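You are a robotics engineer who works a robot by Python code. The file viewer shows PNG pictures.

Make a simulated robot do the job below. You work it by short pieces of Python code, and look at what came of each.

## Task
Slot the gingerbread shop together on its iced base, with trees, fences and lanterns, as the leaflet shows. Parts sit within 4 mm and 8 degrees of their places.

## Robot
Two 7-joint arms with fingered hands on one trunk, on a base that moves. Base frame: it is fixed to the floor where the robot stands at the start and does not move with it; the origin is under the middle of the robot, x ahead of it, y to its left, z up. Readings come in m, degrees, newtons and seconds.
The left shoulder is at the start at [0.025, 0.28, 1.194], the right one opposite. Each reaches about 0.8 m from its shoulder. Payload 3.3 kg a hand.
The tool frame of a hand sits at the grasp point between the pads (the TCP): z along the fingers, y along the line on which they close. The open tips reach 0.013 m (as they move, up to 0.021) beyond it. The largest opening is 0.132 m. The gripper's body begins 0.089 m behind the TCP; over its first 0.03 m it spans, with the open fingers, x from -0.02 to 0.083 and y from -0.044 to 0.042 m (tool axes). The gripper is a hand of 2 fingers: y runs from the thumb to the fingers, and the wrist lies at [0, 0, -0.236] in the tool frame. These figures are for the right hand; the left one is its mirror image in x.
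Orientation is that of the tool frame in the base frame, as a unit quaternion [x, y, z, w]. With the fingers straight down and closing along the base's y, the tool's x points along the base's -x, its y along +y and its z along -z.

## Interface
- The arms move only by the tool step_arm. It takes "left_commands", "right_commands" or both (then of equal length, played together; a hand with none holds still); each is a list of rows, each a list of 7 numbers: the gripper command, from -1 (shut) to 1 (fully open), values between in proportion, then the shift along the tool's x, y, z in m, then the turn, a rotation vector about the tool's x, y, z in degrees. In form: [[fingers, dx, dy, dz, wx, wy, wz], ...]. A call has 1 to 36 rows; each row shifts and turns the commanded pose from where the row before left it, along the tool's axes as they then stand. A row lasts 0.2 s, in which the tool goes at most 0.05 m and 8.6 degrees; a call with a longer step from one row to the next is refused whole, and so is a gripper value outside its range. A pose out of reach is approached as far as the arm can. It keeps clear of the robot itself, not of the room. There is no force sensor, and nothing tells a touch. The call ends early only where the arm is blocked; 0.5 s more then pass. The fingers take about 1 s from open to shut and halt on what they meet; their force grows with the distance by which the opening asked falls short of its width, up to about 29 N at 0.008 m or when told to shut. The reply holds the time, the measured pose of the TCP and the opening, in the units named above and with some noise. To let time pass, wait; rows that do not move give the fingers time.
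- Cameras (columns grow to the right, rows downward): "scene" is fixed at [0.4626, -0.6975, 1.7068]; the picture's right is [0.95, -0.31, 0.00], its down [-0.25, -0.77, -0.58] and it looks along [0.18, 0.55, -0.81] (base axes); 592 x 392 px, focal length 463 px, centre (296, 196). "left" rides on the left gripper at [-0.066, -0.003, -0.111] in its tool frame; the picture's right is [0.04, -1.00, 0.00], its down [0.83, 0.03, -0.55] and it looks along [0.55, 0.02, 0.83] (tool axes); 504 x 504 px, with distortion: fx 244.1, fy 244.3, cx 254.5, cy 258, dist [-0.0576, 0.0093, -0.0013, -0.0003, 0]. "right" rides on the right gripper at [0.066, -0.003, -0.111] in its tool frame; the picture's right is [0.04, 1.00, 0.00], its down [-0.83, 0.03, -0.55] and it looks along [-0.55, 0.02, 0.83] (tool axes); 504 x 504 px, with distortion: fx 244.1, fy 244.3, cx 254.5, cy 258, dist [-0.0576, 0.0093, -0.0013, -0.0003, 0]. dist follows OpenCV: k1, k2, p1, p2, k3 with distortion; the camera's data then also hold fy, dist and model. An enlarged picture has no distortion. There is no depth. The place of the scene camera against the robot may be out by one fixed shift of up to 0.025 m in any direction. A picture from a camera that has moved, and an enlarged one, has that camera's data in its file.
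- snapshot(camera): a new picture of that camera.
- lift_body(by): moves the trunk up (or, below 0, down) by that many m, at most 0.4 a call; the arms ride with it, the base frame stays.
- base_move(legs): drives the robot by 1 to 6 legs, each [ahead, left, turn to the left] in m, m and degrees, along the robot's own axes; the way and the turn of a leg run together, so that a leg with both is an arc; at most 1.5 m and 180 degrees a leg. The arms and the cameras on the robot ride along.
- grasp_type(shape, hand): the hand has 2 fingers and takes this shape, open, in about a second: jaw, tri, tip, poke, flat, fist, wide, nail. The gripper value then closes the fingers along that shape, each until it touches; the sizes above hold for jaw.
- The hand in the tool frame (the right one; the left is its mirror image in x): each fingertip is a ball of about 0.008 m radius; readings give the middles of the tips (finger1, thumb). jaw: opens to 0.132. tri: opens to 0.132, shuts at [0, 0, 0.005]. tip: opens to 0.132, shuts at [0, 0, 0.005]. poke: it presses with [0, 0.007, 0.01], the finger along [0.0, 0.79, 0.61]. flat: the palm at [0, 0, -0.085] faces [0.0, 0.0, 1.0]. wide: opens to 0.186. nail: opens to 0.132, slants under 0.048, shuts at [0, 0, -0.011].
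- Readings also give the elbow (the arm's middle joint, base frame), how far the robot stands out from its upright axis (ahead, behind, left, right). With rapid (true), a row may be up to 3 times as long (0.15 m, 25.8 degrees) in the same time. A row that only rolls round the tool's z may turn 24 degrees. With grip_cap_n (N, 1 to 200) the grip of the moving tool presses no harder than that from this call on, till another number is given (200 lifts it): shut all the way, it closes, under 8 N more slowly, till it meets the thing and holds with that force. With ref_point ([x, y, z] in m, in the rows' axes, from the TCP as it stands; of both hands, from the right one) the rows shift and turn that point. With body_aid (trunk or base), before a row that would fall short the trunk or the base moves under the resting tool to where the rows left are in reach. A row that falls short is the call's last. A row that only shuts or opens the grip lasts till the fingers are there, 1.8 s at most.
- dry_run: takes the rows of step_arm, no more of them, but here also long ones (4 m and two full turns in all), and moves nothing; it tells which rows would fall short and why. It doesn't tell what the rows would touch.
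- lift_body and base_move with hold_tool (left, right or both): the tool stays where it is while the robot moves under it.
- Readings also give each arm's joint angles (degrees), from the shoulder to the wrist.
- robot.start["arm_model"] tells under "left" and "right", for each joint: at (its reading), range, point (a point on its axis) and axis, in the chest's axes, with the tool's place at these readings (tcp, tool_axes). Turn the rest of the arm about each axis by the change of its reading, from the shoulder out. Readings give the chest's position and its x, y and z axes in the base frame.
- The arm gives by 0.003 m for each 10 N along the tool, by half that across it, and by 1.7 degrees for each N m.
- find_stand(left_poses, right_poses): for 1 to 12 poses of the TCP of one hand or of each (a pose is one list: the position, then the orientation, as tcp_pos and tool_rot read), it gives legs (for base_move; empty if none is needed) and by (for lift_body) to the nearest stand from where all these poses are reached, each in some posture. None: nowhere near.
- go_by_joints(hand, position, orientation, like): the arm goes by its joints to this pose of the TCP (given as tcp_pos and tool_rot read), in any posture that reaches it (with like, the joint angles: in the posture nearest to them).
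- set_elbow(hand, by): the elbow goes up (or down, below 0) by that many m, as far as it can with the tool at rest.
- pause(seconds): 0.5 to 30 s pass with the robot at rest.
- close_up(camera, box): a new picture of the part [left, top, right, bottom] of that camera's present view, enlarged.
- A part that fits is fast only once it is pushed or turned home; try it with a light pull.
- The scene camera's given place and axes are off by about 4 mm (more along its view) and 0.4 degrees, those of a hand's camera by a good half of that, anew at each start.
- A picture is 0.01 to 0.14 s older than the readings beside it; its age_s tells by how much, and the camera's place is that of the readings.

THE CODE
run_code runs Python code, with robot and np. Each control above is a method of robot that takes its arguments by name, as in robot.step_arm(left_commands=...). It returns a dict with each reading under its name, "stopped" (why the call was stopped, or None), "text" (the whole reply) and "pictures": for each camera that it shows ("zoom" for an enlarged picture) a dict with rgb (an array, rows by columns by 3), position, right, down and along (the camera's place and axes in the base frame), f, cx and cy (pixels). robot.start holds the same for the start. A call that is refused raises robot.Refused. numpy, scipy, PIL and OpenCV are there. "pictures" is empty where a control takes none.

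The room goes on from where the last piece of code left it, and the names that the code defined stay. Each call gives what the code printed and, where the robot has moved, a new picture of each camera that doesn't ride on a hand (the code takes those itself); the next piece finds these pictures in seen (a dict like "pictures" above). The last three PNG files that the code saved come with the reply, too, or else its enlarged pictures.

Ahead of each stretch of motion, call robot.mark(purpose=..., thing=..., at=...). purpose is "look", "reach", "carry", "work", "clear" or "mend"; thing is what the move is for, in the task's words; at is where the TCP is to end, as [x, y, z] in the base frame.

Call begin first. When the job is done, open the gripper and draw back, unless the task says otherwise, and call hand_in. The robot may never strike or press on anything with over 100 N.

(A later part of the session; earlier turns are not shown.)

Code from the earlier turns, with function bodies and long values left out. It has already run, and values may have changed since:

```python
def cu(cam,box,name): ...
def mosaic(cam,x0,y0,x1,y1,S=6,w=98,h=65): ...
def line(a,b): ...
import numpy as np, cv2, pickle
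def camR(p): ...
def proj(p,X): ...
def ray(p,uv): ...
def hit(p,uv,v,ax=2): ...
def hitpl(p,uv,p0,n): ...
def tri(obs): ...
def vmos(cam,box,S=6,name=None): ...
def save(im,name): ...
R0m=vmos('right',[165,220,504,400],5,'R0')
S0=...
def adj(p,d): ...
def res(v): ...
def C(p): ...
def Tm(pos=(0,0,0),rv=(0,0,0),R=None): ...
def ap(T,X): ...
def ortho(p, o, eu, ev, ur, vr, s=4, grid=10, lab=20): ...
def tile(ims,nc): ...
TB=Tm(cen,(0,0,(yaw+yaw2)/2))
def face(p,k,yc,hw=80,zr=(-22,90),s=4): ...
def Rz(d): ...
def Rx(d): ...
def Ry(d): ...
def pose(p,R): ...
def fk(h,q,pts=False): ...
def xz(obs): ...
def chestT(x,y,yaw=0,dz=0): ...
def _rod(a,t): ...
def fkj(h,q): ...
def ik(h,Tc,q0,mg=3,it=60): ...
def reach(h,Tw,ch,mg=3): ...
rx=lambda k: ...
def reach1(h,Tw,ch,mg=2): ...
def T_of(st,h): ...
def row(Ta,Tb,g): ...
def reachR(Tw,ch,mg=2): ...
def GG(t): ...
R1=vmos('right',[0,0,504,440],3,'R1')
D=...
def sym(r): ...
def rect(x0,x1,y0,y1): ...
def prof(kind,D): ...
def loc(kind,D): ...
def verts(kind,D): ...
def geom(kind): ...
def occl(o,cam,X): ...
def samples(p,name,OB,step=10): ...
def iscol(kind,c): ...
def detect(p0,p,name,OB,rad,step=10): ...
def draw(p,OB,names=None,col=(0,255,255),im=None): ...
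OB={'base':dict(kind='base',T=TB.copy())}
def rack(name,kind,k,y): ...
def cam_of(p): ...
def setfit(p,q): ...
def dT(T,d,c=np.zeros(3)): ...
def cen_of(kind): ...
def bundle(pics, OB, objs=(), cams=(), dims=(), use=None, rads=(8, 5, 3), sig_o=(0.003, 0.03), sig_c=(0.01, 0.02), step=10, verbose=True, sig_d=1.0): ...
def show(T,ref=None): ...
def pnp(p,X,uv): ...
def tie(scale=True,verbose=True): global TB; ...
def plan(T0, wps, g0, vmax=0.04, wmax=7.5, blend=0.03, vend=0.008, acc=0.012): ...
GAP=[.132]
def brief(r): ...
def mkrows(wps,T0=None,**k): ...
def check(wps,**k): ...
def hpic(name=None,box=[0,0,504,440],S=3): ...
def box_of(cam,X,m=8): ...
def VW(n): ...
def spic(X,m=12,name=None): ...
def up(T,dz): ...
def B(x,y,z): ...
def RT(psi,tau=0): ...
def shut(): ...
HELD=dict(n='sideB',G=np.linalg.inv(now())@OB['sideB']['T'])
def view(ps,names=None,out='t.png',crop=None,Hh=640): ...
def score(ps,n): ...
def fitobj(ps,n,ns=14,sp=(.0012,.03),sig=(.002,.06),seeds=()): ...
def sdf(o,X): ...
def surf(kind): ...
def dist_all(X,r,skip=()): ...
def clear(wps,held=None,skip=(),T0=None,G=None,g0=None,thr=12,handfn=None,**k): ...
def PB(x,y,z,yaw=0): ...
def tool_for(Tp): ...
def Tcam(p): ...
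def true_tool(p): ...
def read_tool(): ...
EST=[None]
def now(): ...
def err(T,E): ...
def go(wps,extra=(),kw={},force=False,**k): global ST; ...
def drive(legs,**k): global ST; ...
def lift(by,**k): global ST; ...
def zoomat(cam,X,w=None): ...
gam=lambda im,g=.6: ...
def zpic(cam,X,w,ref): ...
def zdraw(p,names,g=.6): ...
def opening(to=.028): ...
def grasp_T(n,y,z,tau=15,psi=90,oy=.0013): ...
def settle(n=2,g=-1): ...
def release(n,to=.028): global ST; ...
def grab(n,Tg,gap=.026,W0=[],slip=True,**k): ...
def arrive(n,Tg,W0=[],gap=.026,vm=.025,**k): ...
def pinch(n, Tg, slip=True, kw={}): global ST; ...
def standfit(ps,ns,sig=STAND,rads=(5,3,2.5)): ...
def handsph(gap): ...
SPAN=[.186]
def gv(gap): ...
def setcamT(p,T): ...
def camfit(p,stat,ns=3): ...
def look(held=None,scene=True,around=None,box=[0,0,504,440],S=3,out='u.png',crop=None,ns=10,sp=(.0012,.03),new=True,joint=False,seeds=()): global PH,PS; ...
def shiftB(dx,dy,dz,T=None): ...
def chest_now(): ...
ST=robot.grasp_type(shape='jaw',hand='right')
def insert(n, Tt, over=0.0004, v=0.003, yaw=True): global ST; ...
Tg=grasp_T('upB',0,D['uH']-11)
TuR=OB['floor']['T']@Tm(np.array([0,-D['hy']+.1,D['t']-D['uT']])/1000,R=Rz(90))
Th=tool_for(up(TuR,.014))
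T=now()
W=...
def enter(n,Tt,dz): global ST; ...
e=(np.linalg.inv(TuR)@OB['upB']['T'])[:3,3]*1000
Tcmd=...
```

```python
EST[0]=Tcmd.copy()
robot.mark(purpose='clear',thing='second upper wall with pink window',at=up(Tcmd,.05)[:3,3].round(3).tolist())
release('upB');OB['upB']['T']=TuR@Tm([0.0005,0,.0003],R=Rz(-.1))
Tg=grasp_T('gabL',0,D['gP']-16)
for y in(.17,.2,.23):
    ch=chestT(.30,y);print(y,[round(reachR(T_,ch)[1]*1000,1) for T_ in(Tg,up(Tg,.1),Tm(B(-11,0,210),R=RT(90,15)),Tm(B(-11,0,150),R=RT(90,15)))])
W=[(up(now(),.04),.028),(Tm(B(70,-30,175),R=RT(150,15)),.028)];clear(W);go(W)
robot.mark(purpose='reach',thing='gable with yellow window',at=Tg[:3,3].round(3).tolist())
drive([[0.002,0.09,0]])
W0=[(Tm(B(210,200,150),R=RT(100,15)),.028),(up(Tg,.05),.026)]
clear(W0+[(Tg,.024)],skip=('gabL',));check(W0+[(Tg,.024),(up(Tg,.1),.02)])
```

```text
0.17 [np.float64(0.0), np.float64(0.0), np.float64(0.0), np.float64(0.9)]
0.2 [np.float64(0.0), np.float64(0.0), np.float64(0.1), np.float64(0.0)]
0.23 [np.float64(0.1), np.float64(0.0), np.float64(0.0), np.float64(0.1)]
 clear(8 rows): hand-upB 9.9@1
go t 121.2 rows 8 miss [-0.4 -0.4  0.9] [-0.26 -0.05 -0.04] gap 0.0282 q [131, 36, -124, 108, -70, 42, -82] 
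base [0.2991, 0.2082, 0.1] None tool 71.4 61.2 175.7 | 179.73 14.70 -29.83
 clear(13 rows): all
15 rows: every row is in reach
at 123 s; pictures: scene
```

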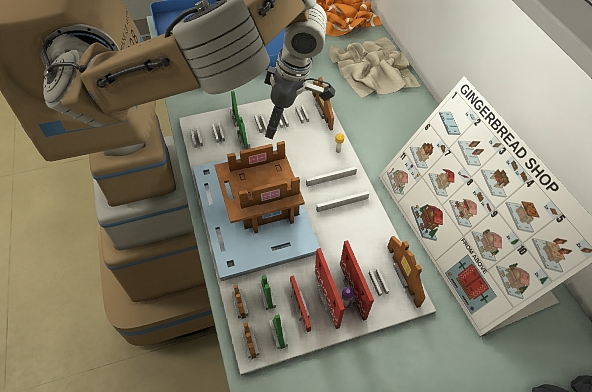

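```python
TT=look(None,around=['upA','upB','floor','sideA'],crop=(0,0,1650,1200),out='t.png');standfit([PH,PS],['upA','upB','floor'],sig=(.001,.001,.0003,.002,.002,.02))
arrive('gabL',Tg,W0,gap=.026)
TT=look(None,scene=False)
```

```text
cam n 1101 med 0.28 scores [1288, 1288] sd [0.08 0.06 0.07]
 tool 70.8 62.3 175.4 | 179.75 14.84 -29.94  vs plan [-0.6  1.1 -0.2] [ 0.09  0.11 -0.11]
  upA 29.2 50.5 71.2 | 0.08 0.02 90.32 [(182, 0.19), (201, 0.12)]
  upB 29.4 -49.1 71.1 | 0.07 0.05 90.01 [(350, 0.23), (204, 0.36)]
  floor 29.1 0.3 70.0 | -0.05 0.11 0.07 [(491, 0.15), (452, 0.23)]
 clear(13 rows): all
go t 126.3 rows 14 miss [-1.5 -1.   0.8] [-0.16  0.05  0.17] gap 0.0271 q [99, -3, -121, 44, -58, 37, -33] 
 cam n 259 med 0.28 scores [352, 342, 318, 285, 282] sd [0.09 0.25 0.17]
 tool 255.0 249.4 55.9 | 179.95 14.78 -89.92  vs plan [ 0.1 -0.  -0. ] [-0.22  0.05  0.09]
at 126 s; pictures: scene, t.png, u.png
```

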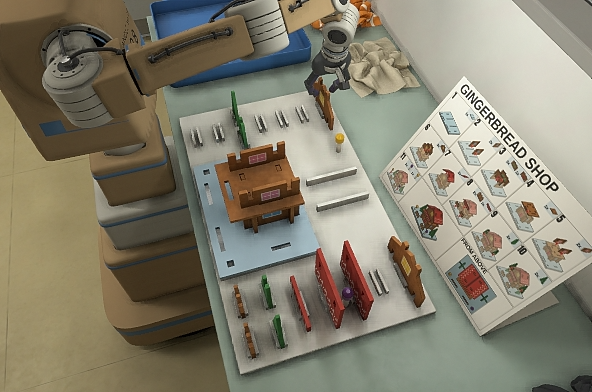

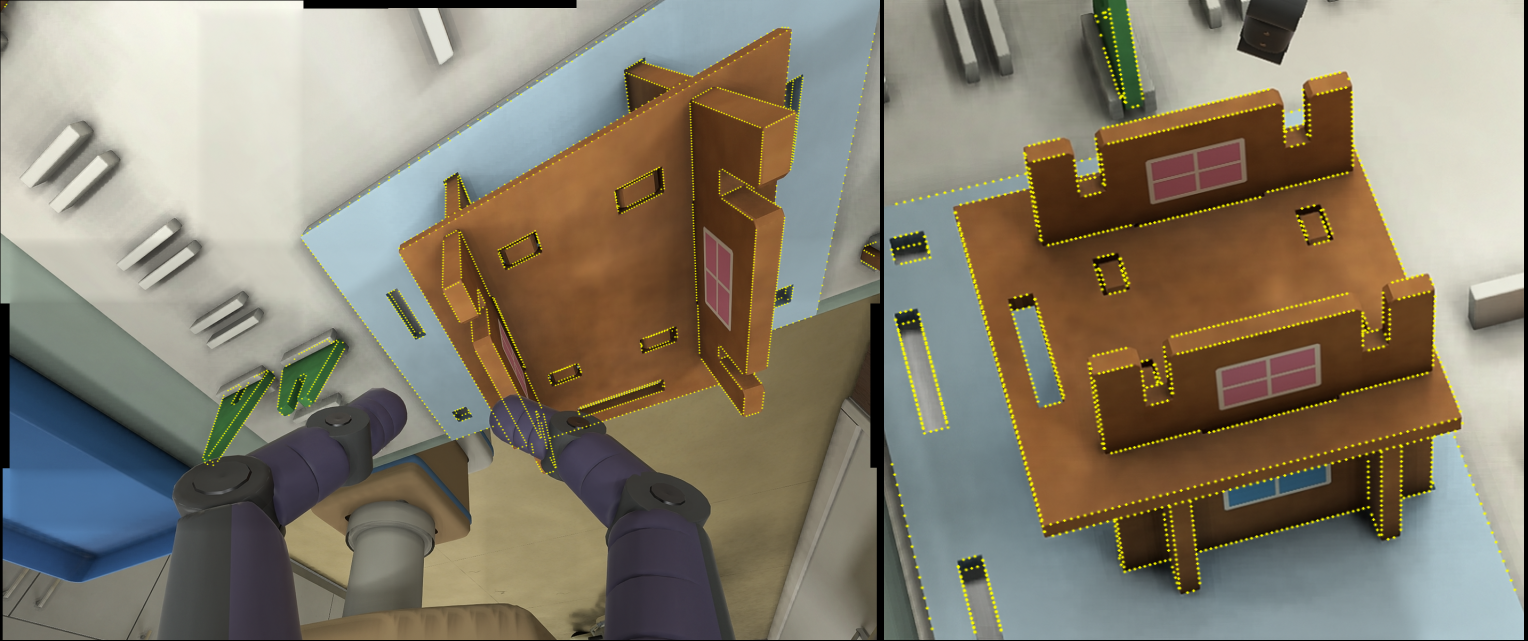

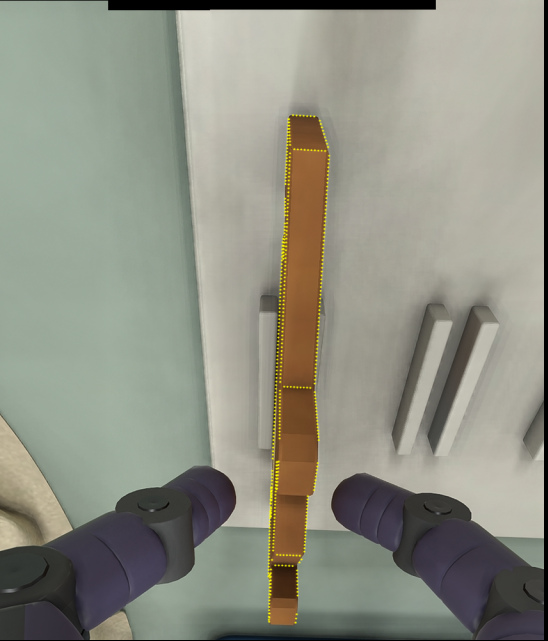

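```python
SL=Tm([0,-.0002,-.001],rv=np.radians([1.6,0,0]))
pinch('gabL',Tg)
TgF=PB(-10.6,.6,78.5,0.1);Th=tool_for(up(TgF,.056));T=now()
W=[(up(T,.02),0,.012),(up(T,.075),0),(shiftB(70,110,28,Th),0),(up(Th,.022),0),(Th,0)]
clear(W,'gabL')
robot.mark(purpose='carry',thing='gable with yellow window',at=tool_for(TgF)[:3,3].round(3).tolist())
go(W,extra=settle(),vend=.005)
TT=look('gabL',ns=12);print(show(OB['gabL']['T'],TgF))
```

```text
off in tool [-0.   0.1 -0. ]
  gap 0.0049 tips [[0.0001, 0.0101, 0.0045], [-0.0002, -0.0057, 0.0036]]
 clear(16 rows): part-tray 4.6@1, part-upA 7.7@16, part-upB 7.8@16
go t 132.4 rows 18 miss [-1.  -0.8 -1.1] [ 0.15  0.08 -0.12] gap 0.0049 q [149, 70, -118, 135, -82, 40, -22] 
 cam n 868 med 0.18 scores [1139, 1138] sd [0.14 0.09 0.06]
 fit gabL -11.0 0.5 131.8 | -0.21 -1.34 -0.24  scores [396, 323, 281, 276, 231] of 650  sd [0.03 0.09 0.14 0.1  0.03 0.03] med [0.34, 0.86]
 slip 0.2 0.2 -1.0 | -0.37 -1.51 -0.23
 tool -9.8 0.3 204.5 | 178.18 14.96 -89.88  vs plan [-0.4 -0.5 -1.8] [ 0.16  0.17 -0.11]
-0.4 -0.1 53.3 | -0.21 -1.34 -0.34
at 132 s; pictures: scene, u.png
```

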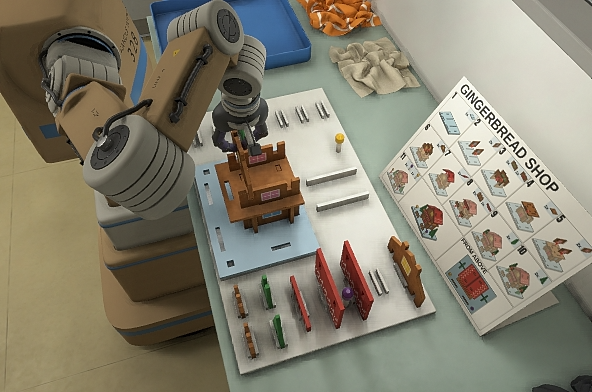

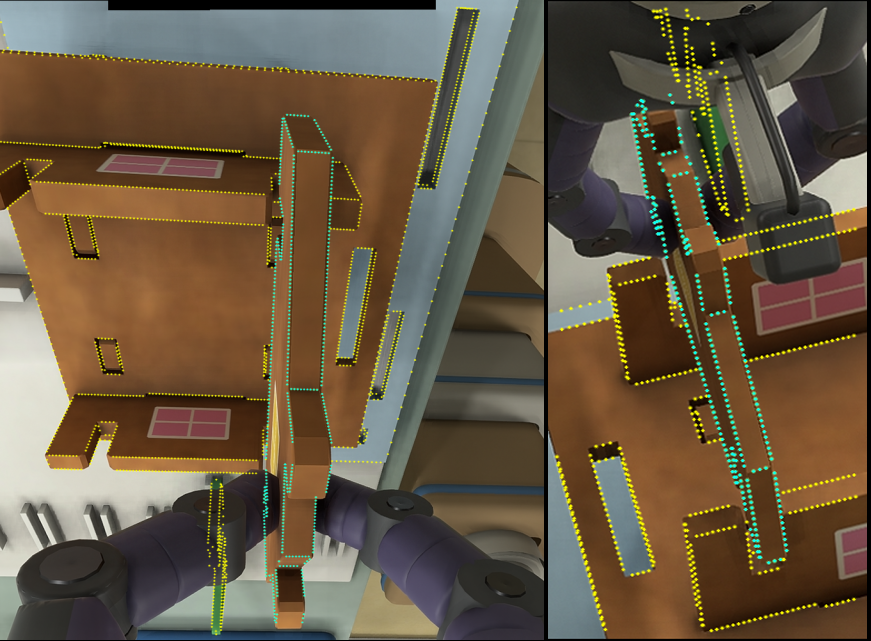

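```python
go([(tool_for(up(TgF,.051)),0,.002),(tool_for(up(TgF,.028)),0,.01)],extra=settle(),vend=.003,blend=.002,acc=.003)
TT=look('gabL',ns=14,sp=(.0015,.01));print(show(OB['gabL']['T'],TgF))
```

```text
go t 134.6 rows 10 miss [ 0.4  0.4 -1.6] [ 0.12 -0.36  0.07] gap 0.0049 q [144, 70, -120, 135, -79, 35, -23] 
 cam n 907 med 0.21 scores [1139, 954, 740, 730, 532] sd [0.11 0.07 0.05]
 fit gabL -10.1 2.0 106.2 | 0.14 -0.21 0.18  scores [389, 388, 388, 388, 388] of 623  sd [0.02 0.09 0.14 0.09 0.03 0.03] med [0.37, 0.56]
 slip 0.0 -0.1 -0.0 | -0.05 0.01 -0.03
 tool -7.5 1.4 178.9 | 177.01 15.36 -89.72  vs plan [ 0.2  1.2 -0.3] [ 0.18 -0.21  0.11]
0.5 1.4 27.7 | 0.14 -0.21 0.08
at 135 s; pictures: scene, u.png
```

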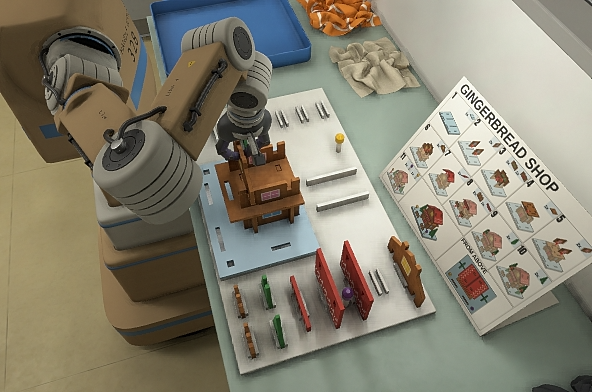

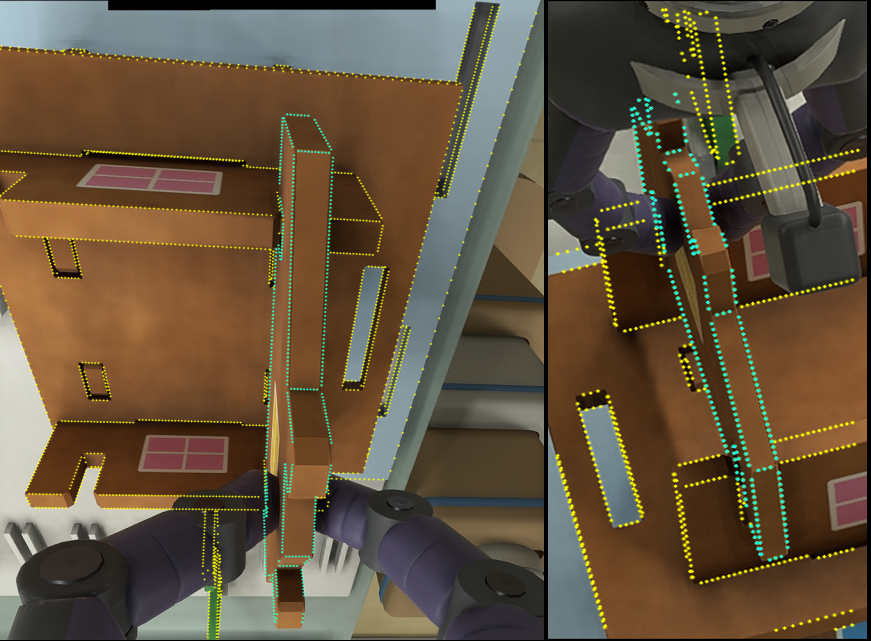

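```python
Tcmd=insert('gabL',TgF,v=.006,over=.0003)
TT=look('gabL',ns=8,sp=(.001,.015));print(show(OB['gabL']['T'],TgF))
```

```text
insert rows 11 None miss [-1.2 -1.2 -0.2] [-0.07 -0.15  0.17] gap 0.0049
 cam n 914 med 0.40 scores [999, 996, 995, 760, 554] sd [0.09 0.07 0.05]
 fit gabL -11.0 0.1 79.3 | 0.14 0.17 0.26  scores [356, 356, 355, 355, 354] of 567  sd [0.02 0.09 0.13 0.09 0.03 0.03] med [0.37, 0.33]
 slip -0.3 -0.0 0.1 | 0.05 0.42 0.06
 tool -8.2 -0.4 152.0 | 177.06 15.31 -89.69  vs plan [-0.2 -0.4  1. ] [-0.05 -0.04  0.1 ]
-0.4 -0.5 0.8 | 0.14 0.17 0.16
at 137 s; pictures: scene, u.png
```

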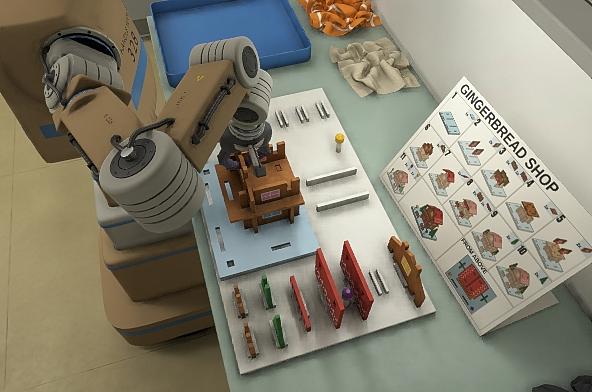

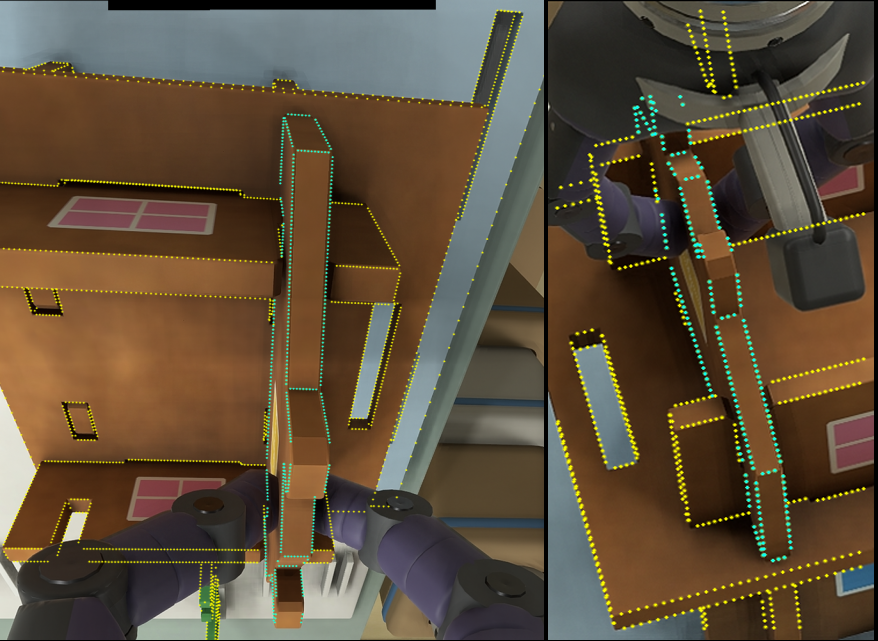

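```python
EST[0]=Tcmd.copy()
robot.mark(purpose='clear',thing='gable with yellow window',at=up(Tcmd,.05)[:3,3].round(3).tolist())
release('gabL')
W=[(up(now(),.048),.028)];clear(W);go(W)
SLOPE=np.degrees(np.arctan2(D['gP']-D['gE'],D['wW']));print(SLOPE)
def roofT(side,s0=.3,Tg=None):
    # side +1 left, -1 right; s0: top edge's distance down the slope from the peak. part: x normal (rack -x face is up), z toward the ridge
    Tg=PB(29.2,.3,79.2,.1) if Tg is None else Tg;c,s=np.cos(np.radians(SLOPE)),np.sin(np.radians(SLOPE))
    a=np.array([0,-side*c,s]);n=np.array([0,side*s,c]);Rm=np.c_[-n,np.cross(a,-n),a]
    return Tg@Tm((np.array([0,0,D['gP']])-a*(s0+D['rL'])+n*(D['t']/2+.2))/1000,R=Rm)
def roof_grasp(n,psi,tau,z=52):
    Rm=RT(psi,tau);return Tm(ap(OB[n]['T'],[0,0,z/1000])-Rm[:,2]*.005,R=Rm)
gA=roof_grasp('roofA',180,-40);gB=roof_grasp('roofB',0,40)
pA=roofT(1)@np.linalg.inv(OB['roofA']['T'])@gA;pB=roofT(-1)@np.linalg.inv(OB['roofB']['T'])@gB;print(show(pA),'/',show(pB))
def scan(cases,xs,ys,dz=0):
  for x in xs:
    for y in ys:
        ch=chestT(x,y,0,dz);out=[]
        for k,T_ in cases.items():
            q,e=reachR(T_,ch)
            if e>4e-4:out.append(f'{k}:{e*1000:.0f}')
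        print(x,y,' '.join(out) or 'ok')
cs_={f'g{t}':grasp_T('gabR',0,D['gP']-16,tau=t) for t in(15,5,-5)};cs_.update({f'gu{t}':up(grasp_T('gabR',0,D['gP']-16,tau=t),.1) for t in(15,5,-5)})
cs_.update(gp=Tm(B(69,0,152),R=RT(90,10)),gpu=Tm(B(69,0,230),R=RT(90,10)),gA=gA,gAu=up(gA,.1),gB=gB,gBu=up(gB,.1),pA=pA,pAu=up(pA,.06),pB=pB,pBu=up(pB,.06))
scan(cs_,(.30,.24),(-.02,.03,.08,.13))
```

```text
clear(3 rows): hand-gabL 7.5@1
go t 139.6 rows 3 miss [-0.4 -1.7  0.1] [-0.02 -0.22  0.16] gap 0.0278 q [147, 70, -118, 134, -82, 39, -24] 
31.919465845116164
29.1 40.6 151.5 | -179.99 18.06 -89.88 / 29.3 -40.0 151.5 | 180.00 -18.09 -89.88
0.3 -0.02 gA:6 gAu:40 gBu:1
0.3 0.03 gu15:8 gu5:4 gAu:22
0.3 0.08 g15:11 g5:5 gu15:20 gu5:13 gu-5:7
0.3 0.13 g15:25 g5:16 g-5:8 gu15:34 gu5:24 gu-5:15
0.24 -0.02 g15:20 g5:20 g-5:21 gu15:26 gu5:26 gu-5:27
0.24 0.03 g15:29 g5:26 g-5:25 gu15:36 gu5:33 gu-5:30
0.24 0.08 g15:40 g5:35 g-5:31 gu15:47 gu5:41 gu-5:37
0.24 0.13 g15:52 g5:45 g-5:39 gu15:60 gu5:52 gu-5:45
at 140 s; pictures: scene
```

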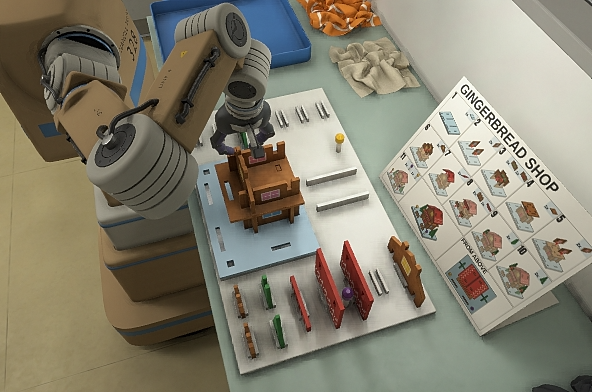

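```python
Tg=grasp_T('gabR',0,D['gP']-16,tau=12)
robot.mark(purpose='reach',thing='second gable with yellow window',at=Tg[:3,3].round(3).tolist())
drive([[0.001,-0.23,0]])
TT=look(None,around=['gabL','upB','floor'],crop=(0,0,1650,1200),out='t.png');standfit([PH,PS],['gabL','upA','upB'],sig=(.001,.001,.0005,.002,.005,.02))
W0=[(Tm(B(170,-245,150),R=RT(90,12)),.028),(up(Tg,.055),.026)]
clear(W0+[(Tg,.024)],skip=('gabR',));check(W0+[(Tg,.024),(up(Tg,.1),.02)])
```

```text
base [0.3011, -0.0246, 0.4] None tool -5.2 -231.0 200.0 | 177.17 15.44 -89.64
 cam n 1322 med 0.30 scores [1633, 1633] sd [0.11 0.11 0.07]
 tool -5.7 -229.8 199.8 | 177.16 15.42 -89.62  vs plan [-0.5  1.2 -0.2] [-0.02  0.01  0.02]
  gabL -11.4 -0.2 79.2 | 0.15 0.29 0.26 [(112, 0.53), (3, 1.64)]
  upA 29.1 50.6 71.1 | 0.08 -0.03 90.39 [(116, 0.09)]
  upB 29.2 -49.2 71.2 | 0.07 0.05 90.37 [(122, 0.14)]
 clear(11 rows): all
13 rows: every row is in reach
at 142 s; pictures: scene, t.png
```

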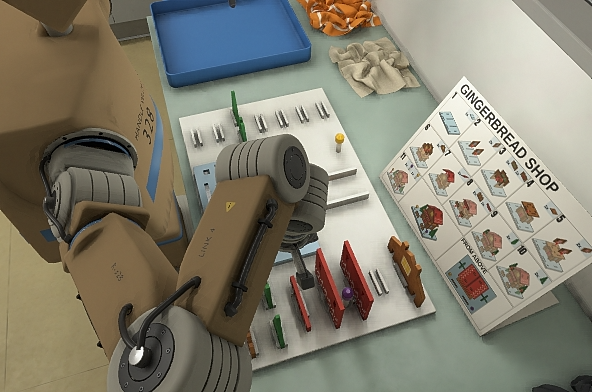

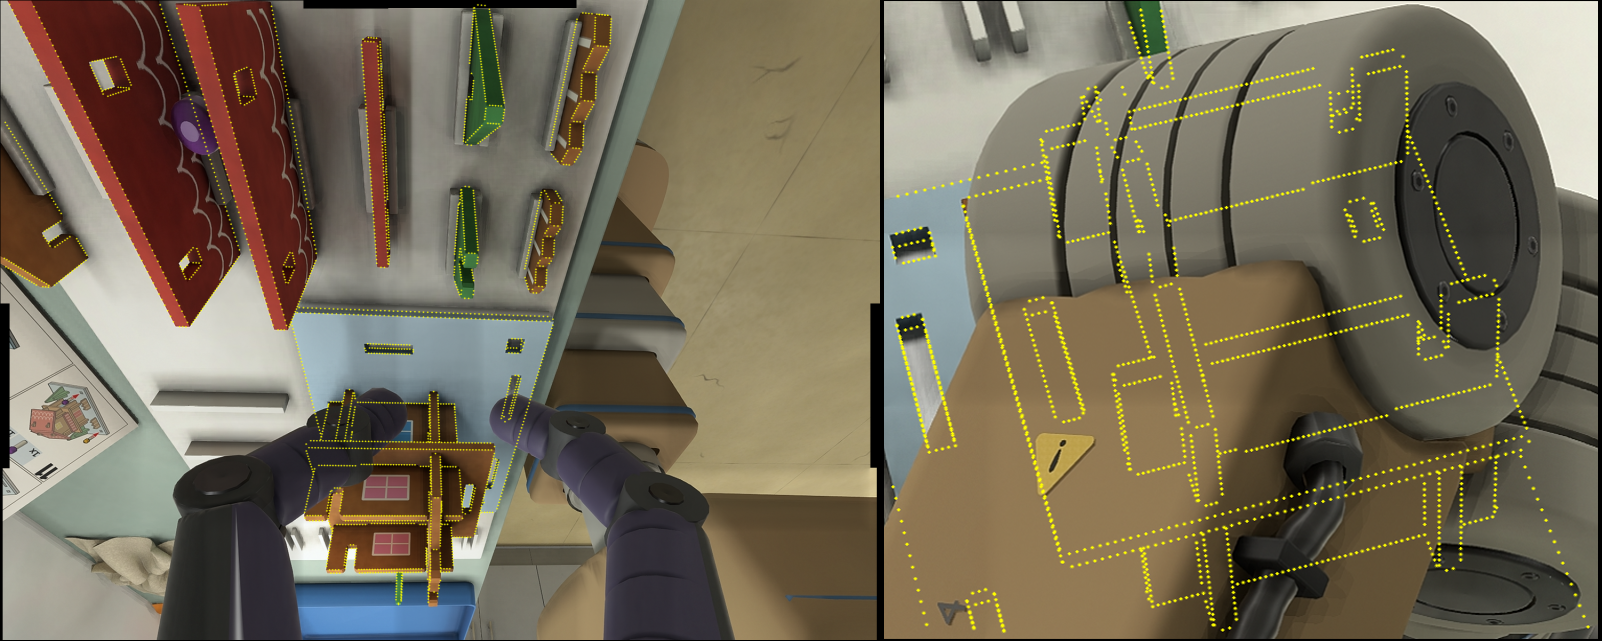

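```python
P_r=PH
moved=['sideA','sideB','door','back','floor','upA','upB','gabL']
for p in(S0,R0m,R1):p['skip']=moved
rest=['fenA','fenB','tlowR','ttopR','rail','roofA','roofB','gabR','tlowL','ttopL']
for n in rest:
    M=np.linalg.inv(TB)@OB[n]['T'];OB[n]['T']=PB(M[0,3]*1000,M[1,3]*1000,-17.4)
o=bundle([S0,R0m,R1,P_r],OB,objs=rest,use=rest,dims=['cW','cH','cV','aW','aH','eW','eT','eH','eD','eP','pW','pH','pT','pD'],rads=(5,3,2.5),sig_o=(.001,.001,1e-5,1e-4,1e-4,.005),step=6)
for k in D:D[k]=float(D[k])
print({k:round(D[k],1) for k in o['sdd']})
for n in rest:print(n,show(OB[n]['T']))
X,e=tri([(cam_of(S0),(1069,1358)),(cam_of(R1),(195,712)),(cam_of(P_r),(190*1.875,132*1.875))]);print(show(Tm(X)),e)
Tg=grasp_T('gabR',0,D['gP']-16,tau=12);W0=[(Tm(B(170,-245,150),R=RT(90,12)),.028),(up(Tg,.055),.026)]
arrive('gabR',Tg,W0,gap=.026)
TT=look(None,scene=False);pinch('gabR',Tg)
```

```text
pic 0 n 1420 med 0.22; pic 1 n 1272 med 0.33; pic 2 n 1037 med 0.22; pic 3 n 1175 med 0.29;
{'cW': 29.8, 'cH': 39.2, 'cV': 29.4, 'aW': 54.6, 'aH': 31.2, 'eW': 30.7, 'eT': 10.1, 'eH': 71.3, 'eD': 38.2, 'eP': 13.9, 'pW': 29.2, 'pH': 94.1, 'pT': 3.0, 'pD': 31.8}
fenA -81.9 -209.8 -17.4 | 0.00 -0.00 -0.04
fenB -81.9 -289.6 -17.4 | 0.00 -0.00 -0.06
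tlowR -26.0 -209.7 -17.4 | 0.00 0.00 -0.04
ttopR -25.9 -289.6 -17.4 | -0.00 0.00 0.05
rail 30.0 -249.5 -17.4 | -0.00 0.00 -0.01
roofA 85.8 -249.7 -17.4 | -0.00 0.00 -0.02
roofB 141.7 -249.7 -17.4 | -0.00 -0.00 -0.02
gabR 253.7 -249.7 -17.4 | 0.00 0.00 -0.07
tlowL 30.1 209.6 -17.4 | -0.00 -0.00 0.03
ttopL 30.1 289.7 -17.4 | 0.00 -0.00 0.07
117.4 -269.9 42.1 | 0.00 -0.01 0.33 [np.float64(0.00013806205295311427), np.float64(0.0001311972009864458), np.float64(6.944544312501851e-06)]
 clear(11 rows): all
go t 145.1 rows 12 miss [ 0.5 -1.2  1.3] [-0.11  0.26  0.18] gap 0.0258 q [103, 26, -131, 49, -62, 42, -62] 
 cam n 698 med 0.42 scores [784, 571, 473, 465, 251] sd [0.06 0.07 0.07]
 tool 255.0 -250.7 57.1 | 179.78 11.88 -89.87  vs plan [-0.  -1.   1.7] [-0.12  0.21  0.17]
  off in tool [-0.6 -0.   1.8]
  gap 0.0058 tips [[0.0007, 0.0091, 0.0034], [-0.0001, -0.0077, 0.0028]]
at 147 s; pictures: scene, u.png
```

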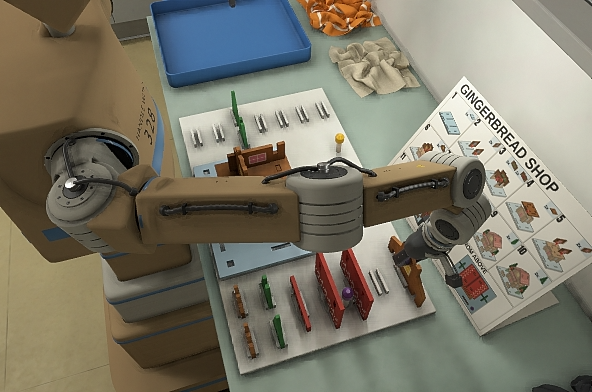

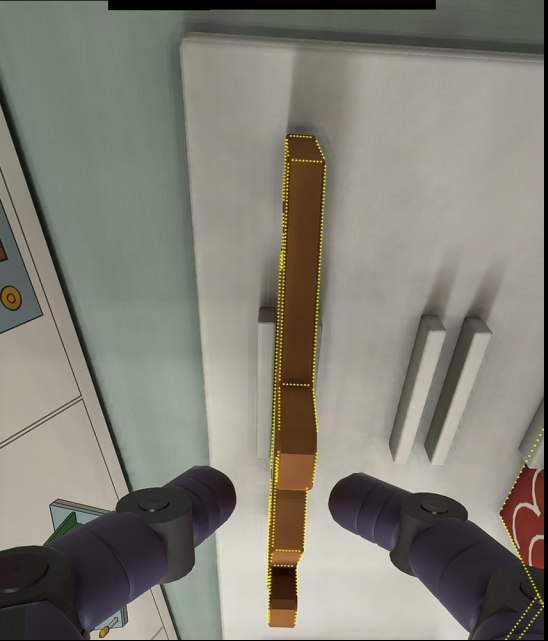

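```python
TT=look('gabR',ns=8,out='t.png')
TgB=PB(68.9,.6,79.0,0.1);Th=tool_for(up(TgB,.056));T=now()
W=[(up(T,.02),0,.012),(up(T,.09),0),(shiftB(90,-120,20,Th),0),(up(Th,.02),0),(Th,0)]
clear(W,'gabR')
robot.mark(purpose='carry',thing='second gable with yellow window',at=tool_for(TgB)[:3,3].round(3).tolist())
go(W,extra=settle(),vend=.005)
TT=look('gabR',ns=10,sp=(.0008,.015));print(show(OB['gabR']['T'],TgB))
```

```text
cam n 507 med 0.40 scores [566, 564] sd [0.11 0.07 0.09]
 fit gabR 254.3 -250.2 -15.8 | -0.04 -0.60 -0.07  scores [413, 391, 317, 308, 297] of 645  sd [0.02 0.07 0.1  0.08 0.03 0.03] med [0.4, 0.33]
 slip -1.1 -0.2 0.9 | -0.10 0.95 0.31
 tool 254.5 -250.8 56.8 | 179.77 11.93 -89.85  vs plan [-0.5 -0.1 -0.2] [0.05 0.01 0.03]
 clear(15 rows): part-tray 4.6@1, part-upA 8.3@15, part-upB 8.2@15
go t 151.2 rows 17 miss [ 0.9  1.3 -2.1] [-0.2   0.02 -0.33] gap 0.0057 q [125, 21, -100, 114, -66, 29, 10] 
 cam n 811 med 0.39 scores [907, 688, 443, 324, 304] sd [0.11 0.11 0.07]
 fit gabR 71.2 2.7 133.9 | 0.42 -1.37 -0.57  scores [271, 226, 219, 216, 177] of 632  sd [0.02 0.08 0.15 0.11 0.03 0.03] med [0.33, 0.72]
 slip 1.7 0.4 0.4 | 0.51 -1.32 -0.40
 tool 70.3 1.7 206.1 | 179.20 11.88 -90.07  vs plan [ 0.5  1.8 -1.5] [-0.1  -0.05 -0.27]
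2.3 2.1 54.9 | 0.42 -1.37 -0.67
at 151 s; pictures: scene, t.png, u.png
```

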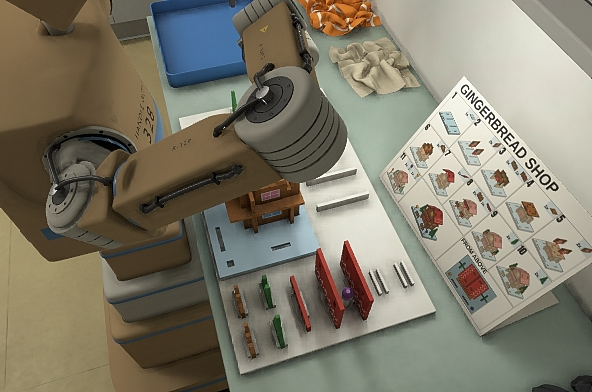

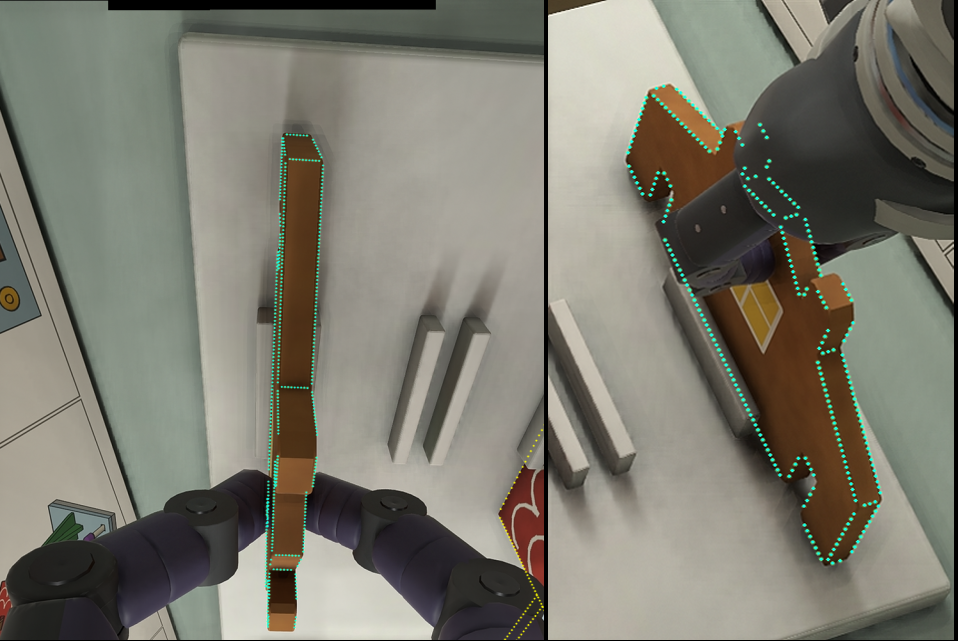

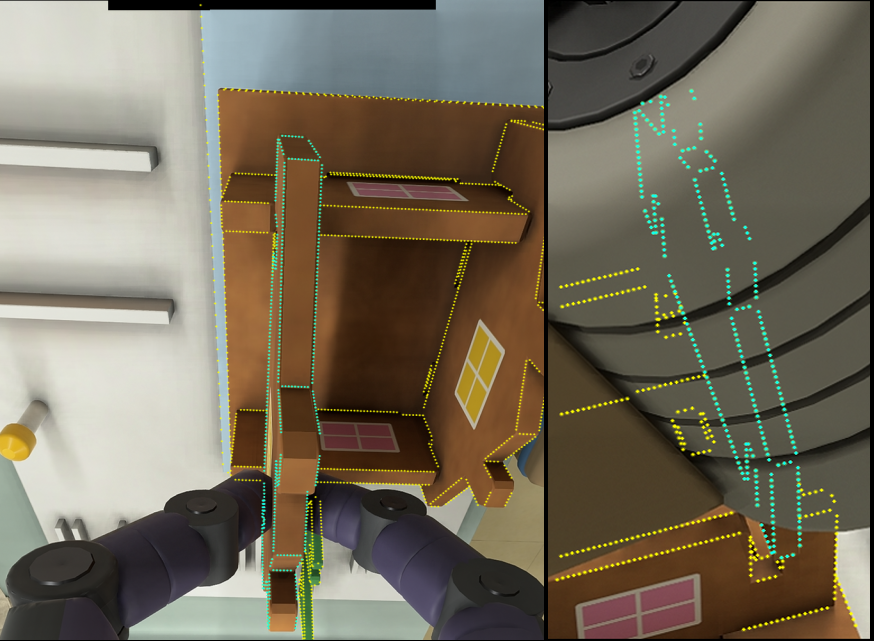

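```python
go([(tool_for(up(TgB,.052)),0,.002),(tool_for(up(TgB,.028)),0,.01)],extra=settle(),vend=.003,blend=.002,acc=.003)
TT=look('gabR',ns=6,sp=(.0005,.008),scene=False);print(show(OB['gabR']['T'],TgB))
```

```text
go t 153.4 rows 11 miss [ 0.3 -0.8 -1.5] [ 0.05 -0.07 -0.21] gap 0.0057 q [121, 21, -101, 114, -65, 26, 8] 
 cam n 825 med 0.39 scores [927, 925] sd [0.09 0.09 0.06]
 fit gabR 69.0 -0.3 105.5 | -0.81 -0.11 0.01  scores [253, 249, 248, 209, 204] of 411  sd [0.03 0.09 0.17 0.14 0.03 0.03] med [0.43]
 slip 0.1 -0.7 -0.6 | -0.91 -0.05 0.03
 tool 69.7 -0.1 178.3 | 177.86 11.57 -89.80  vs plan [-0.1 -0.3 -0.9] [ 0.1  -0.05 -0.11]
0.1 -0.9 26.5 | -0.81 -0.11 -0.09
at 153 s; pictures: scene, u.png
```

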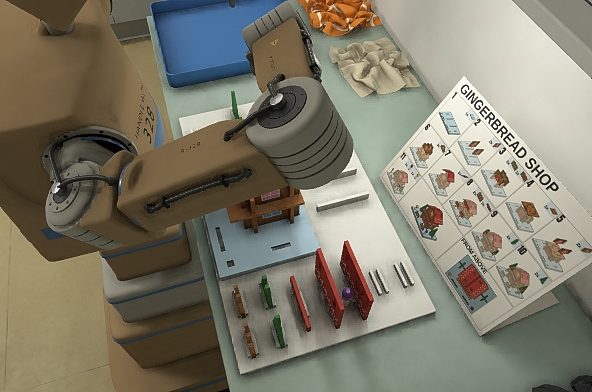

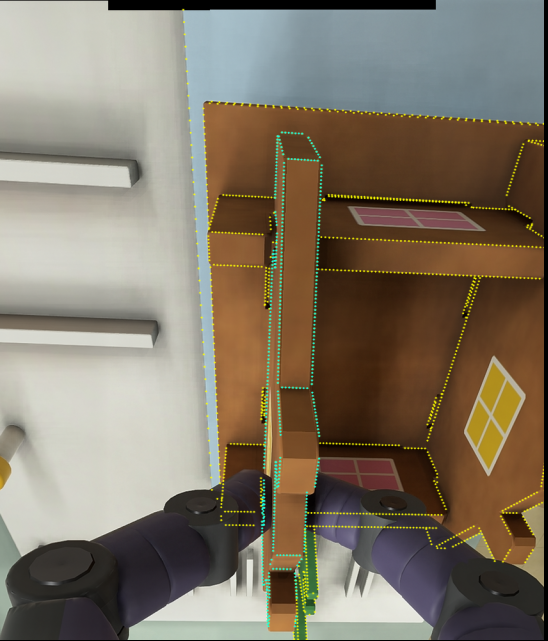

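```python
OB['gabR']['T']=shiftB(0,.3,.3,OB['gabR']['T']);HELD['G']=np.linalg.inv(now())@OB['gabR']['T']
Tcmd=insert('gabR',TgB,v=.006,over=.0003)
TT=look('gabR',ns=6,sp=(.0005,.008),around=['gabR','floor']);print(show(OB['gabR']['T'],TgB))
```

```text
insert rows 11 None miss [-0.4 -1.6 -0.7] [ 0.03 -0.02  0.44] gap 0.0057
 cam n 893 med 0.44 scores [934, 883, 511, 408, 221] sd [0.08 0.06 0.05]
 fit gabR 69.4 0.1 79.1 | -0.66 -0.07 0.51  scores [272, 267, 265, 226, 206] of 552  sd [0.02 0.08 0.15 0.11 0.04 0.03] med [0.41, 0.41]
 slip -0.1 -0.1 -0.2 | 0.23 0.06 0.00
 tool 70.1 0.3 151.8 | 177.88 11.49 -89.29  vs plan [ 0.5 -0.2  0.6] [-0.08 -0.02  0.41]
0.5 -0.5 0.1 | -0.66 -0.07 0.41
at 156 s; pictures: scene, u.png
```

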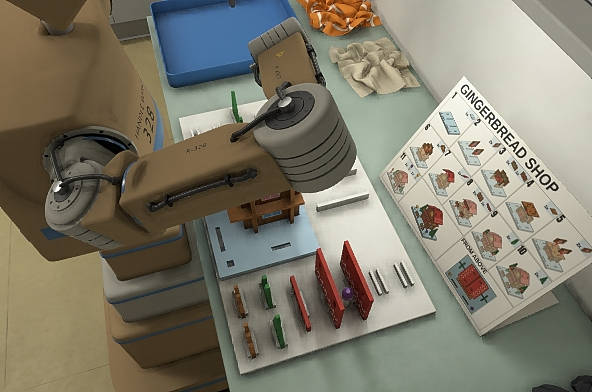

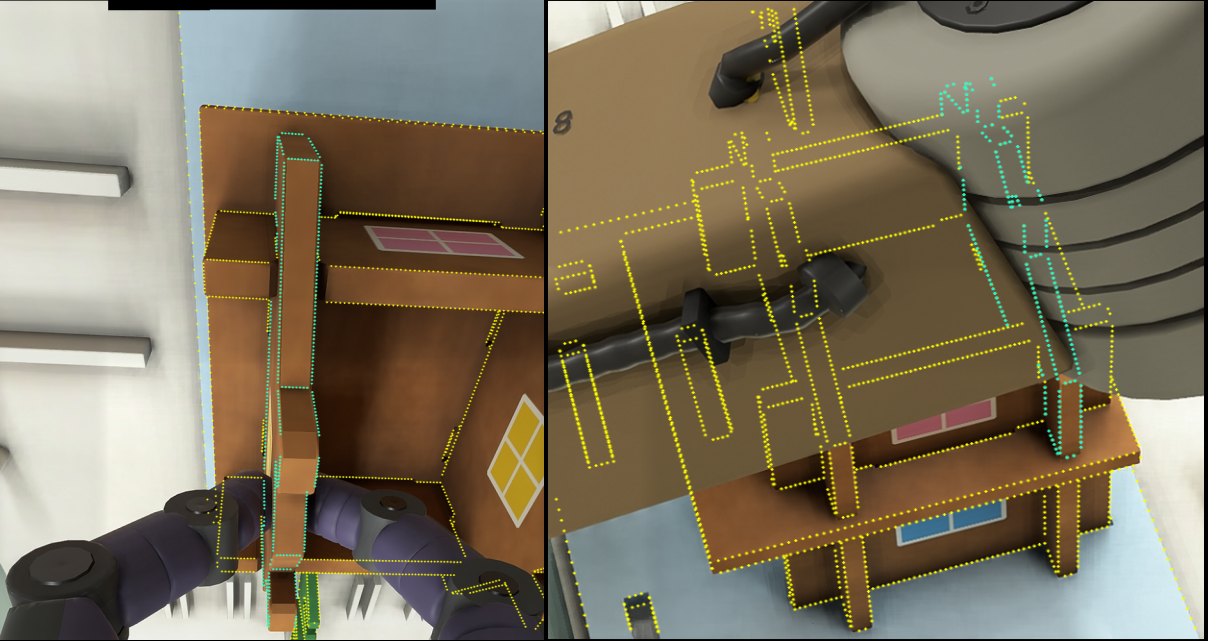

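```python
EST[0]=Tcmd.copy()
robot.mark(purpose='clear',thing='second gable with yellow window',at=up(Tcmd,.05)[:3,3].round(3).tolist())
release('gabR');OB['gabR']['T']=PB(69.3,.2,79.2,.4)
W=[(up(now(),.048),.028)];clear(W);go(W)
TT=look(None,scene=False,crop=(0,0,1650,1200),out='t.png');P_top=PH
def tipT(X,Rm,dz=.005):return Tm(np.array(X)-Rm[:,2]*dz,R=Rm)
cs_=dict(gA=gA,gAu=up(gA,.1),gB=gB,gBu=up(gB,.1),pA=pA,pAu=up(pA,.06),pB=pB,pBu=up(pB,.06),
 fA=tipT(B(-82,-210,6),RT(0,0)),fB=tipT(B(-82,-290,6),RT(0,0)),fBu=tipT(B(-82,-290,70),RT(0,0)),fl=tipT(B(-88,62,16),RT(0,8)),fr=tipT(B(-88,-62,16),RT(0,8)),flu=tipT(B(-88,62,60),RT(0,8)),
 rg=tipT(B(30,-250,4),RT(180,20)),rp=tipT(B(-46,0,92),RT(0,20)),rpu=tipT(B(-60,0,120),RT(0,20)))
scan(cs_,(.24,.20,.16),(.06,.11,.16,.21))
```

```text
clear(3 rows): hand-gabR 10.0@1
go t 158.8 rows 3 miss [ 0.7 -1.   1.2] [0.01 0.02 0.37] gap 0.0292 q [124, 21, -101, 112, -66, 30, 8] 
 cam n 967 med 0.50 scores [1008, 1006] sd [0.08 0.11 0.07]
 tool 70.3 -0.1 200.0 | 177.98 11.58 -89.34  vs plan [ 0.7 -0.6  0.8] [ 0.   -0.12  0.34]
0.24 0.06 fBu:18 fr:20 rp:24 rpu:34
0.24 0.11 fBu:34 fl:1 fr:23 flu:12 rp:38 rpu:49
0.24 0.16 fBu:40 fl:16 fr:17 flu:27 rg:7 rp:44 rpu:55
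0.24 0.21 fBu:35 fl:23 fr:4 flu:34 rg:27 rp:40 rpu:50
0.2 0.06 rp:1 rpu:12
0.2 0.11 fBu:6 rg:6 rp:13 rpu:24
0.2 0.16 fBu:12 flu:3 rg:21 rp:17 rpu:29
0.2 0.21 gA:12 gAu:13 fBu:8 flu:8 rg:39 rp:14 rpu:25
0.16 0.06 rg:14
0.16 0.11 rg:24
0.16 0.16 rg:37 rpu:2
0.16 0.21 gAu:1 rg:53
at 159 s; pictures: scene, t.png
```

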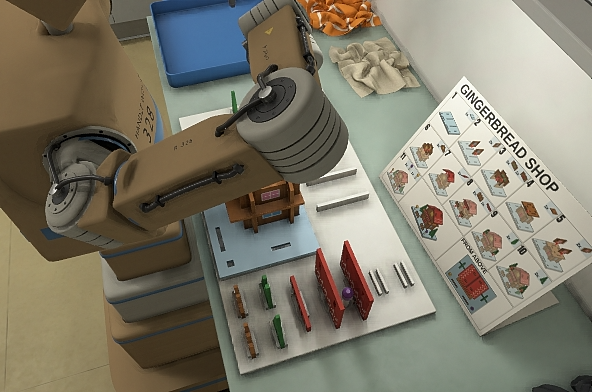

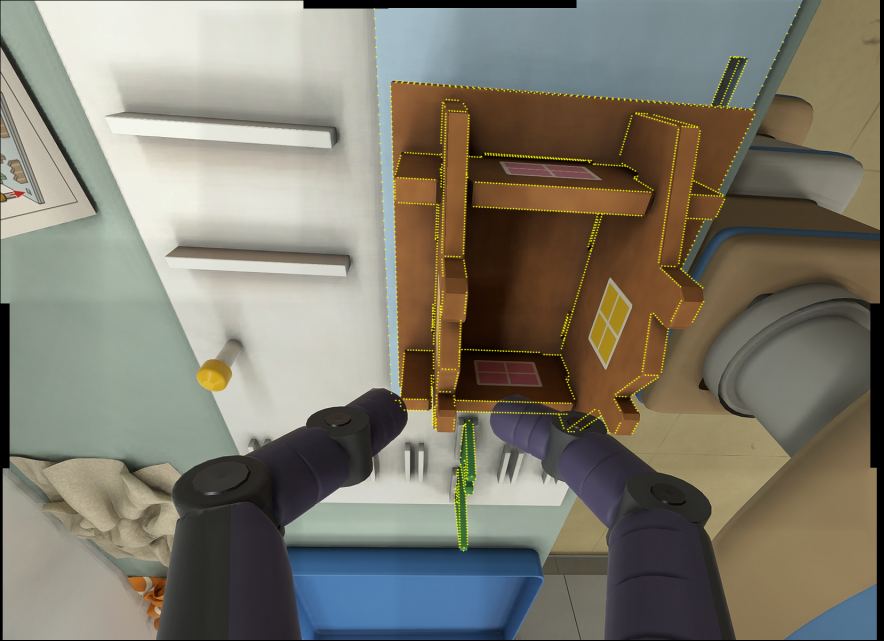

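```python
robot.mark(purpose='reach',thing='roof panel',at=gA[:3,3].round(3).tolist())
drive([[-0.115,0.108,0]])
PSh=spic(np.vstack([VW(n) for n in['gabL','gabR','floor']]));PSh['fit']=dict(S0['fit'])
standfit([P_top,PSh],['gabL','gabR','upA','upB'],sig=(.001,.001,.0005,.002,.005,.02))
TT=look(None,scene=False,crop=(0,0,1650,1200),out='t.png')
standfit([P_top,PSh,PH],['gabL','gabR','upA','upB','floor'],sig=(.001,.001,.0005,.002,.005,.02))
def handsph(gap):
    h=gap*500;S=[];I=np.interp
    for s in(1,-1):
        J=np.array([[0,s*(h+8.5),I(h,[66,76,83.5,92],[5,-1.5,-6.3,-13]),8.5],[0,s*I(h,[0,15.5,66,92],[23,35,71,90]),I(h,[0,15.5,66,92],[-15,-18,-17,-33]),9.5],[0,s*I(h,[0,15.5,66,92],[39.5,47.5,58,68]),I(h,[0,66,92],[-46,-51,-60]),11],[0,s*30,-92,12]])
        for i,(a,b) in enumerate(zip(J,J[1:])):
            for dx in([0] if i==0 else[-3,3]):S+=[a+(b-a)*t+[dx,0,0,0] for t in np.linspace(0,1,6)]
    S+=[[0,y,-110,22] for y in(-24,-12,0,12,24)]+[[0,0,z,36] for z in(-140,-160,-180)]+[[0,0,z,48] for z in(-210,-240)]+[[74,-3,-120,20],[50,-3,-135,14],[-40,0,-140,20]]
    S=np.array(S,float);return S[:,:3]/1000,S[:,3]
gA=roof_grasp('roofA',180,-40,z=51)
W0=[(Tm(B(10,-100,215),R=RT(130,-10)),.16),(Tm(B(45,-245,120),R=RT(180,-38)),.15),(gA@Tm([0,0,-.035]),.148)]
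clear(W0+[(gA,.146)],g0=.186);clear([(gA,.128)],T0=gA@Tm([0,0,-.001]),g0=.128);check(W0+[(gA,.13),(up(gA,.11),.13)])
```

```text
base [0.1842, 0.0821, 0.3] None tool -45.1 105.3 199.2 | 177.82 11.56 -89.34
  gabL -11.4 -0.1 78.7 | 0.11 0.07 0.31 [(315, 0.54), (173, 0.27)]
  gabR 68.8 0.8 78.9 | 0.02 0.03 0.64 [(286, 0.84), (161, 0.54)]
  upA 28.9 50.7 71.1 | 0.07 -0.08 90.34 [(91, 0.17), (137, 0.15)]
  upB 29.3 -49.3 70.9 | 0.07 0.22 90.27 [(247, 0.26), (166, 0.36)]
 cam n 669 med 0.48 scores [704, 704] sd [0.08 0.11 0.09]
 tool -45.1 105.9 199.9 | 177.84 11.71 -89.29  vs plan [-0.   0.6  0.7] [ 0.15 -0.01  0.05]
  gabL -11.4 -0.2 78.7 | 0.08 0.06 0.28 [(315, 0.49), (173, 0.32), (156, 0.29)]
  gabR 68.6 0.5 79.0 | 0.02 0.07 0.47 [(299, 0.53), (160, 0.33), (150, 0.37)]
  upA 28.9 50.3 71.6 | 0.07 -0.18 90.32 [(90, 0.3), (136, 0.15), (271, 0.17)]
  upB 29.3 -49.3 70.9 | 0.07 0.23 90.27 [(246, 0.27), (166, 0.34)]
  floor 29.0 0.3 69.9 | -0.15 0.07 0.05 [(303, 0.24), (399, 0.24), (194, 0.43)]
 clear(18 rows): hand-roofA 6.9@18
 clear(1 rows): hand-roofA -1.0@1
21 rows: every row is in reach
at 161 s; pictures: scene, t.png
```

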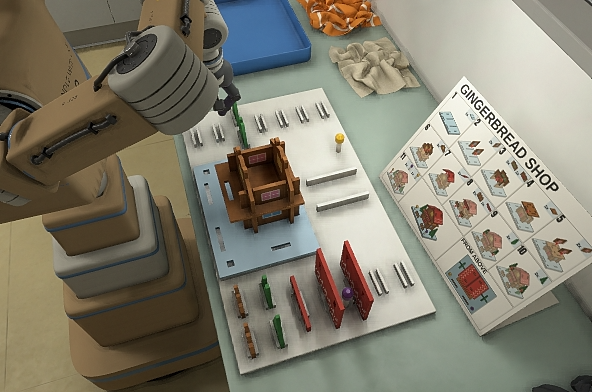

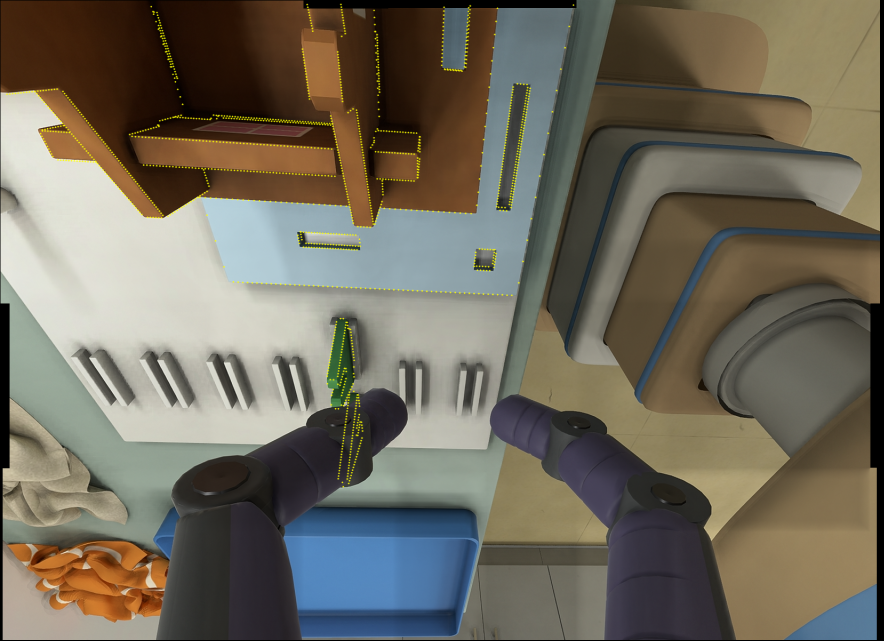

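```python
ST=robot.grasp_type(shape='wide',hand='right');SPAN[0]=.186;GAP[0]=.186
gA=roof_grasp('roofA',180,-40,z=50)
W0=[(Tm(B(10,-100,215),R=RT(130,-10)),.16),(Tm(B(45,-245,120),R=RT(180,-38)),.146),(gA@Tm([0,0,-.04]),.142)]
arrive('roofA',gA@Tm([0,0,-.014]),W0,gap=.140,vm=.015);print(ST['right_finger_gap'],ST['right_fingertips'])
TT=look(None,around=['roofA'],crop=(0,0,1650,1200))
print((ap(np.linalg.inv(OB['roofA']['T']),ap(TT,ST['right_fingertips']))*1000).round(1))
```

```text
clear(19 rows): all
go t 167.1 rows 20 miss [ 0.  -0.2  0.8] [-0.17 -0.1  -0.04] gap 0.1381 q [107, 81, -128, 116, -31, -27, -159] 
0.1381 [[0.0001, 0.0796, 0.003], [-0.0002, -0.0786, 0.0034]]
 cam n 323 med 0.56 scores [253, 231, 142, 137, 129] sd [0.22 0.14 0.05]
 tool 73.8 -247.5 45.4 | 179.32 -40.29 0.14  vs plan [ 0.2  2.1 -1.7] [-0.52 -0.29 -0.29]
[[-10.4 -77.5  61.3]
 [ -9.6  80.7  59.4]]
at 167 s; pictures: scene, u.png
```

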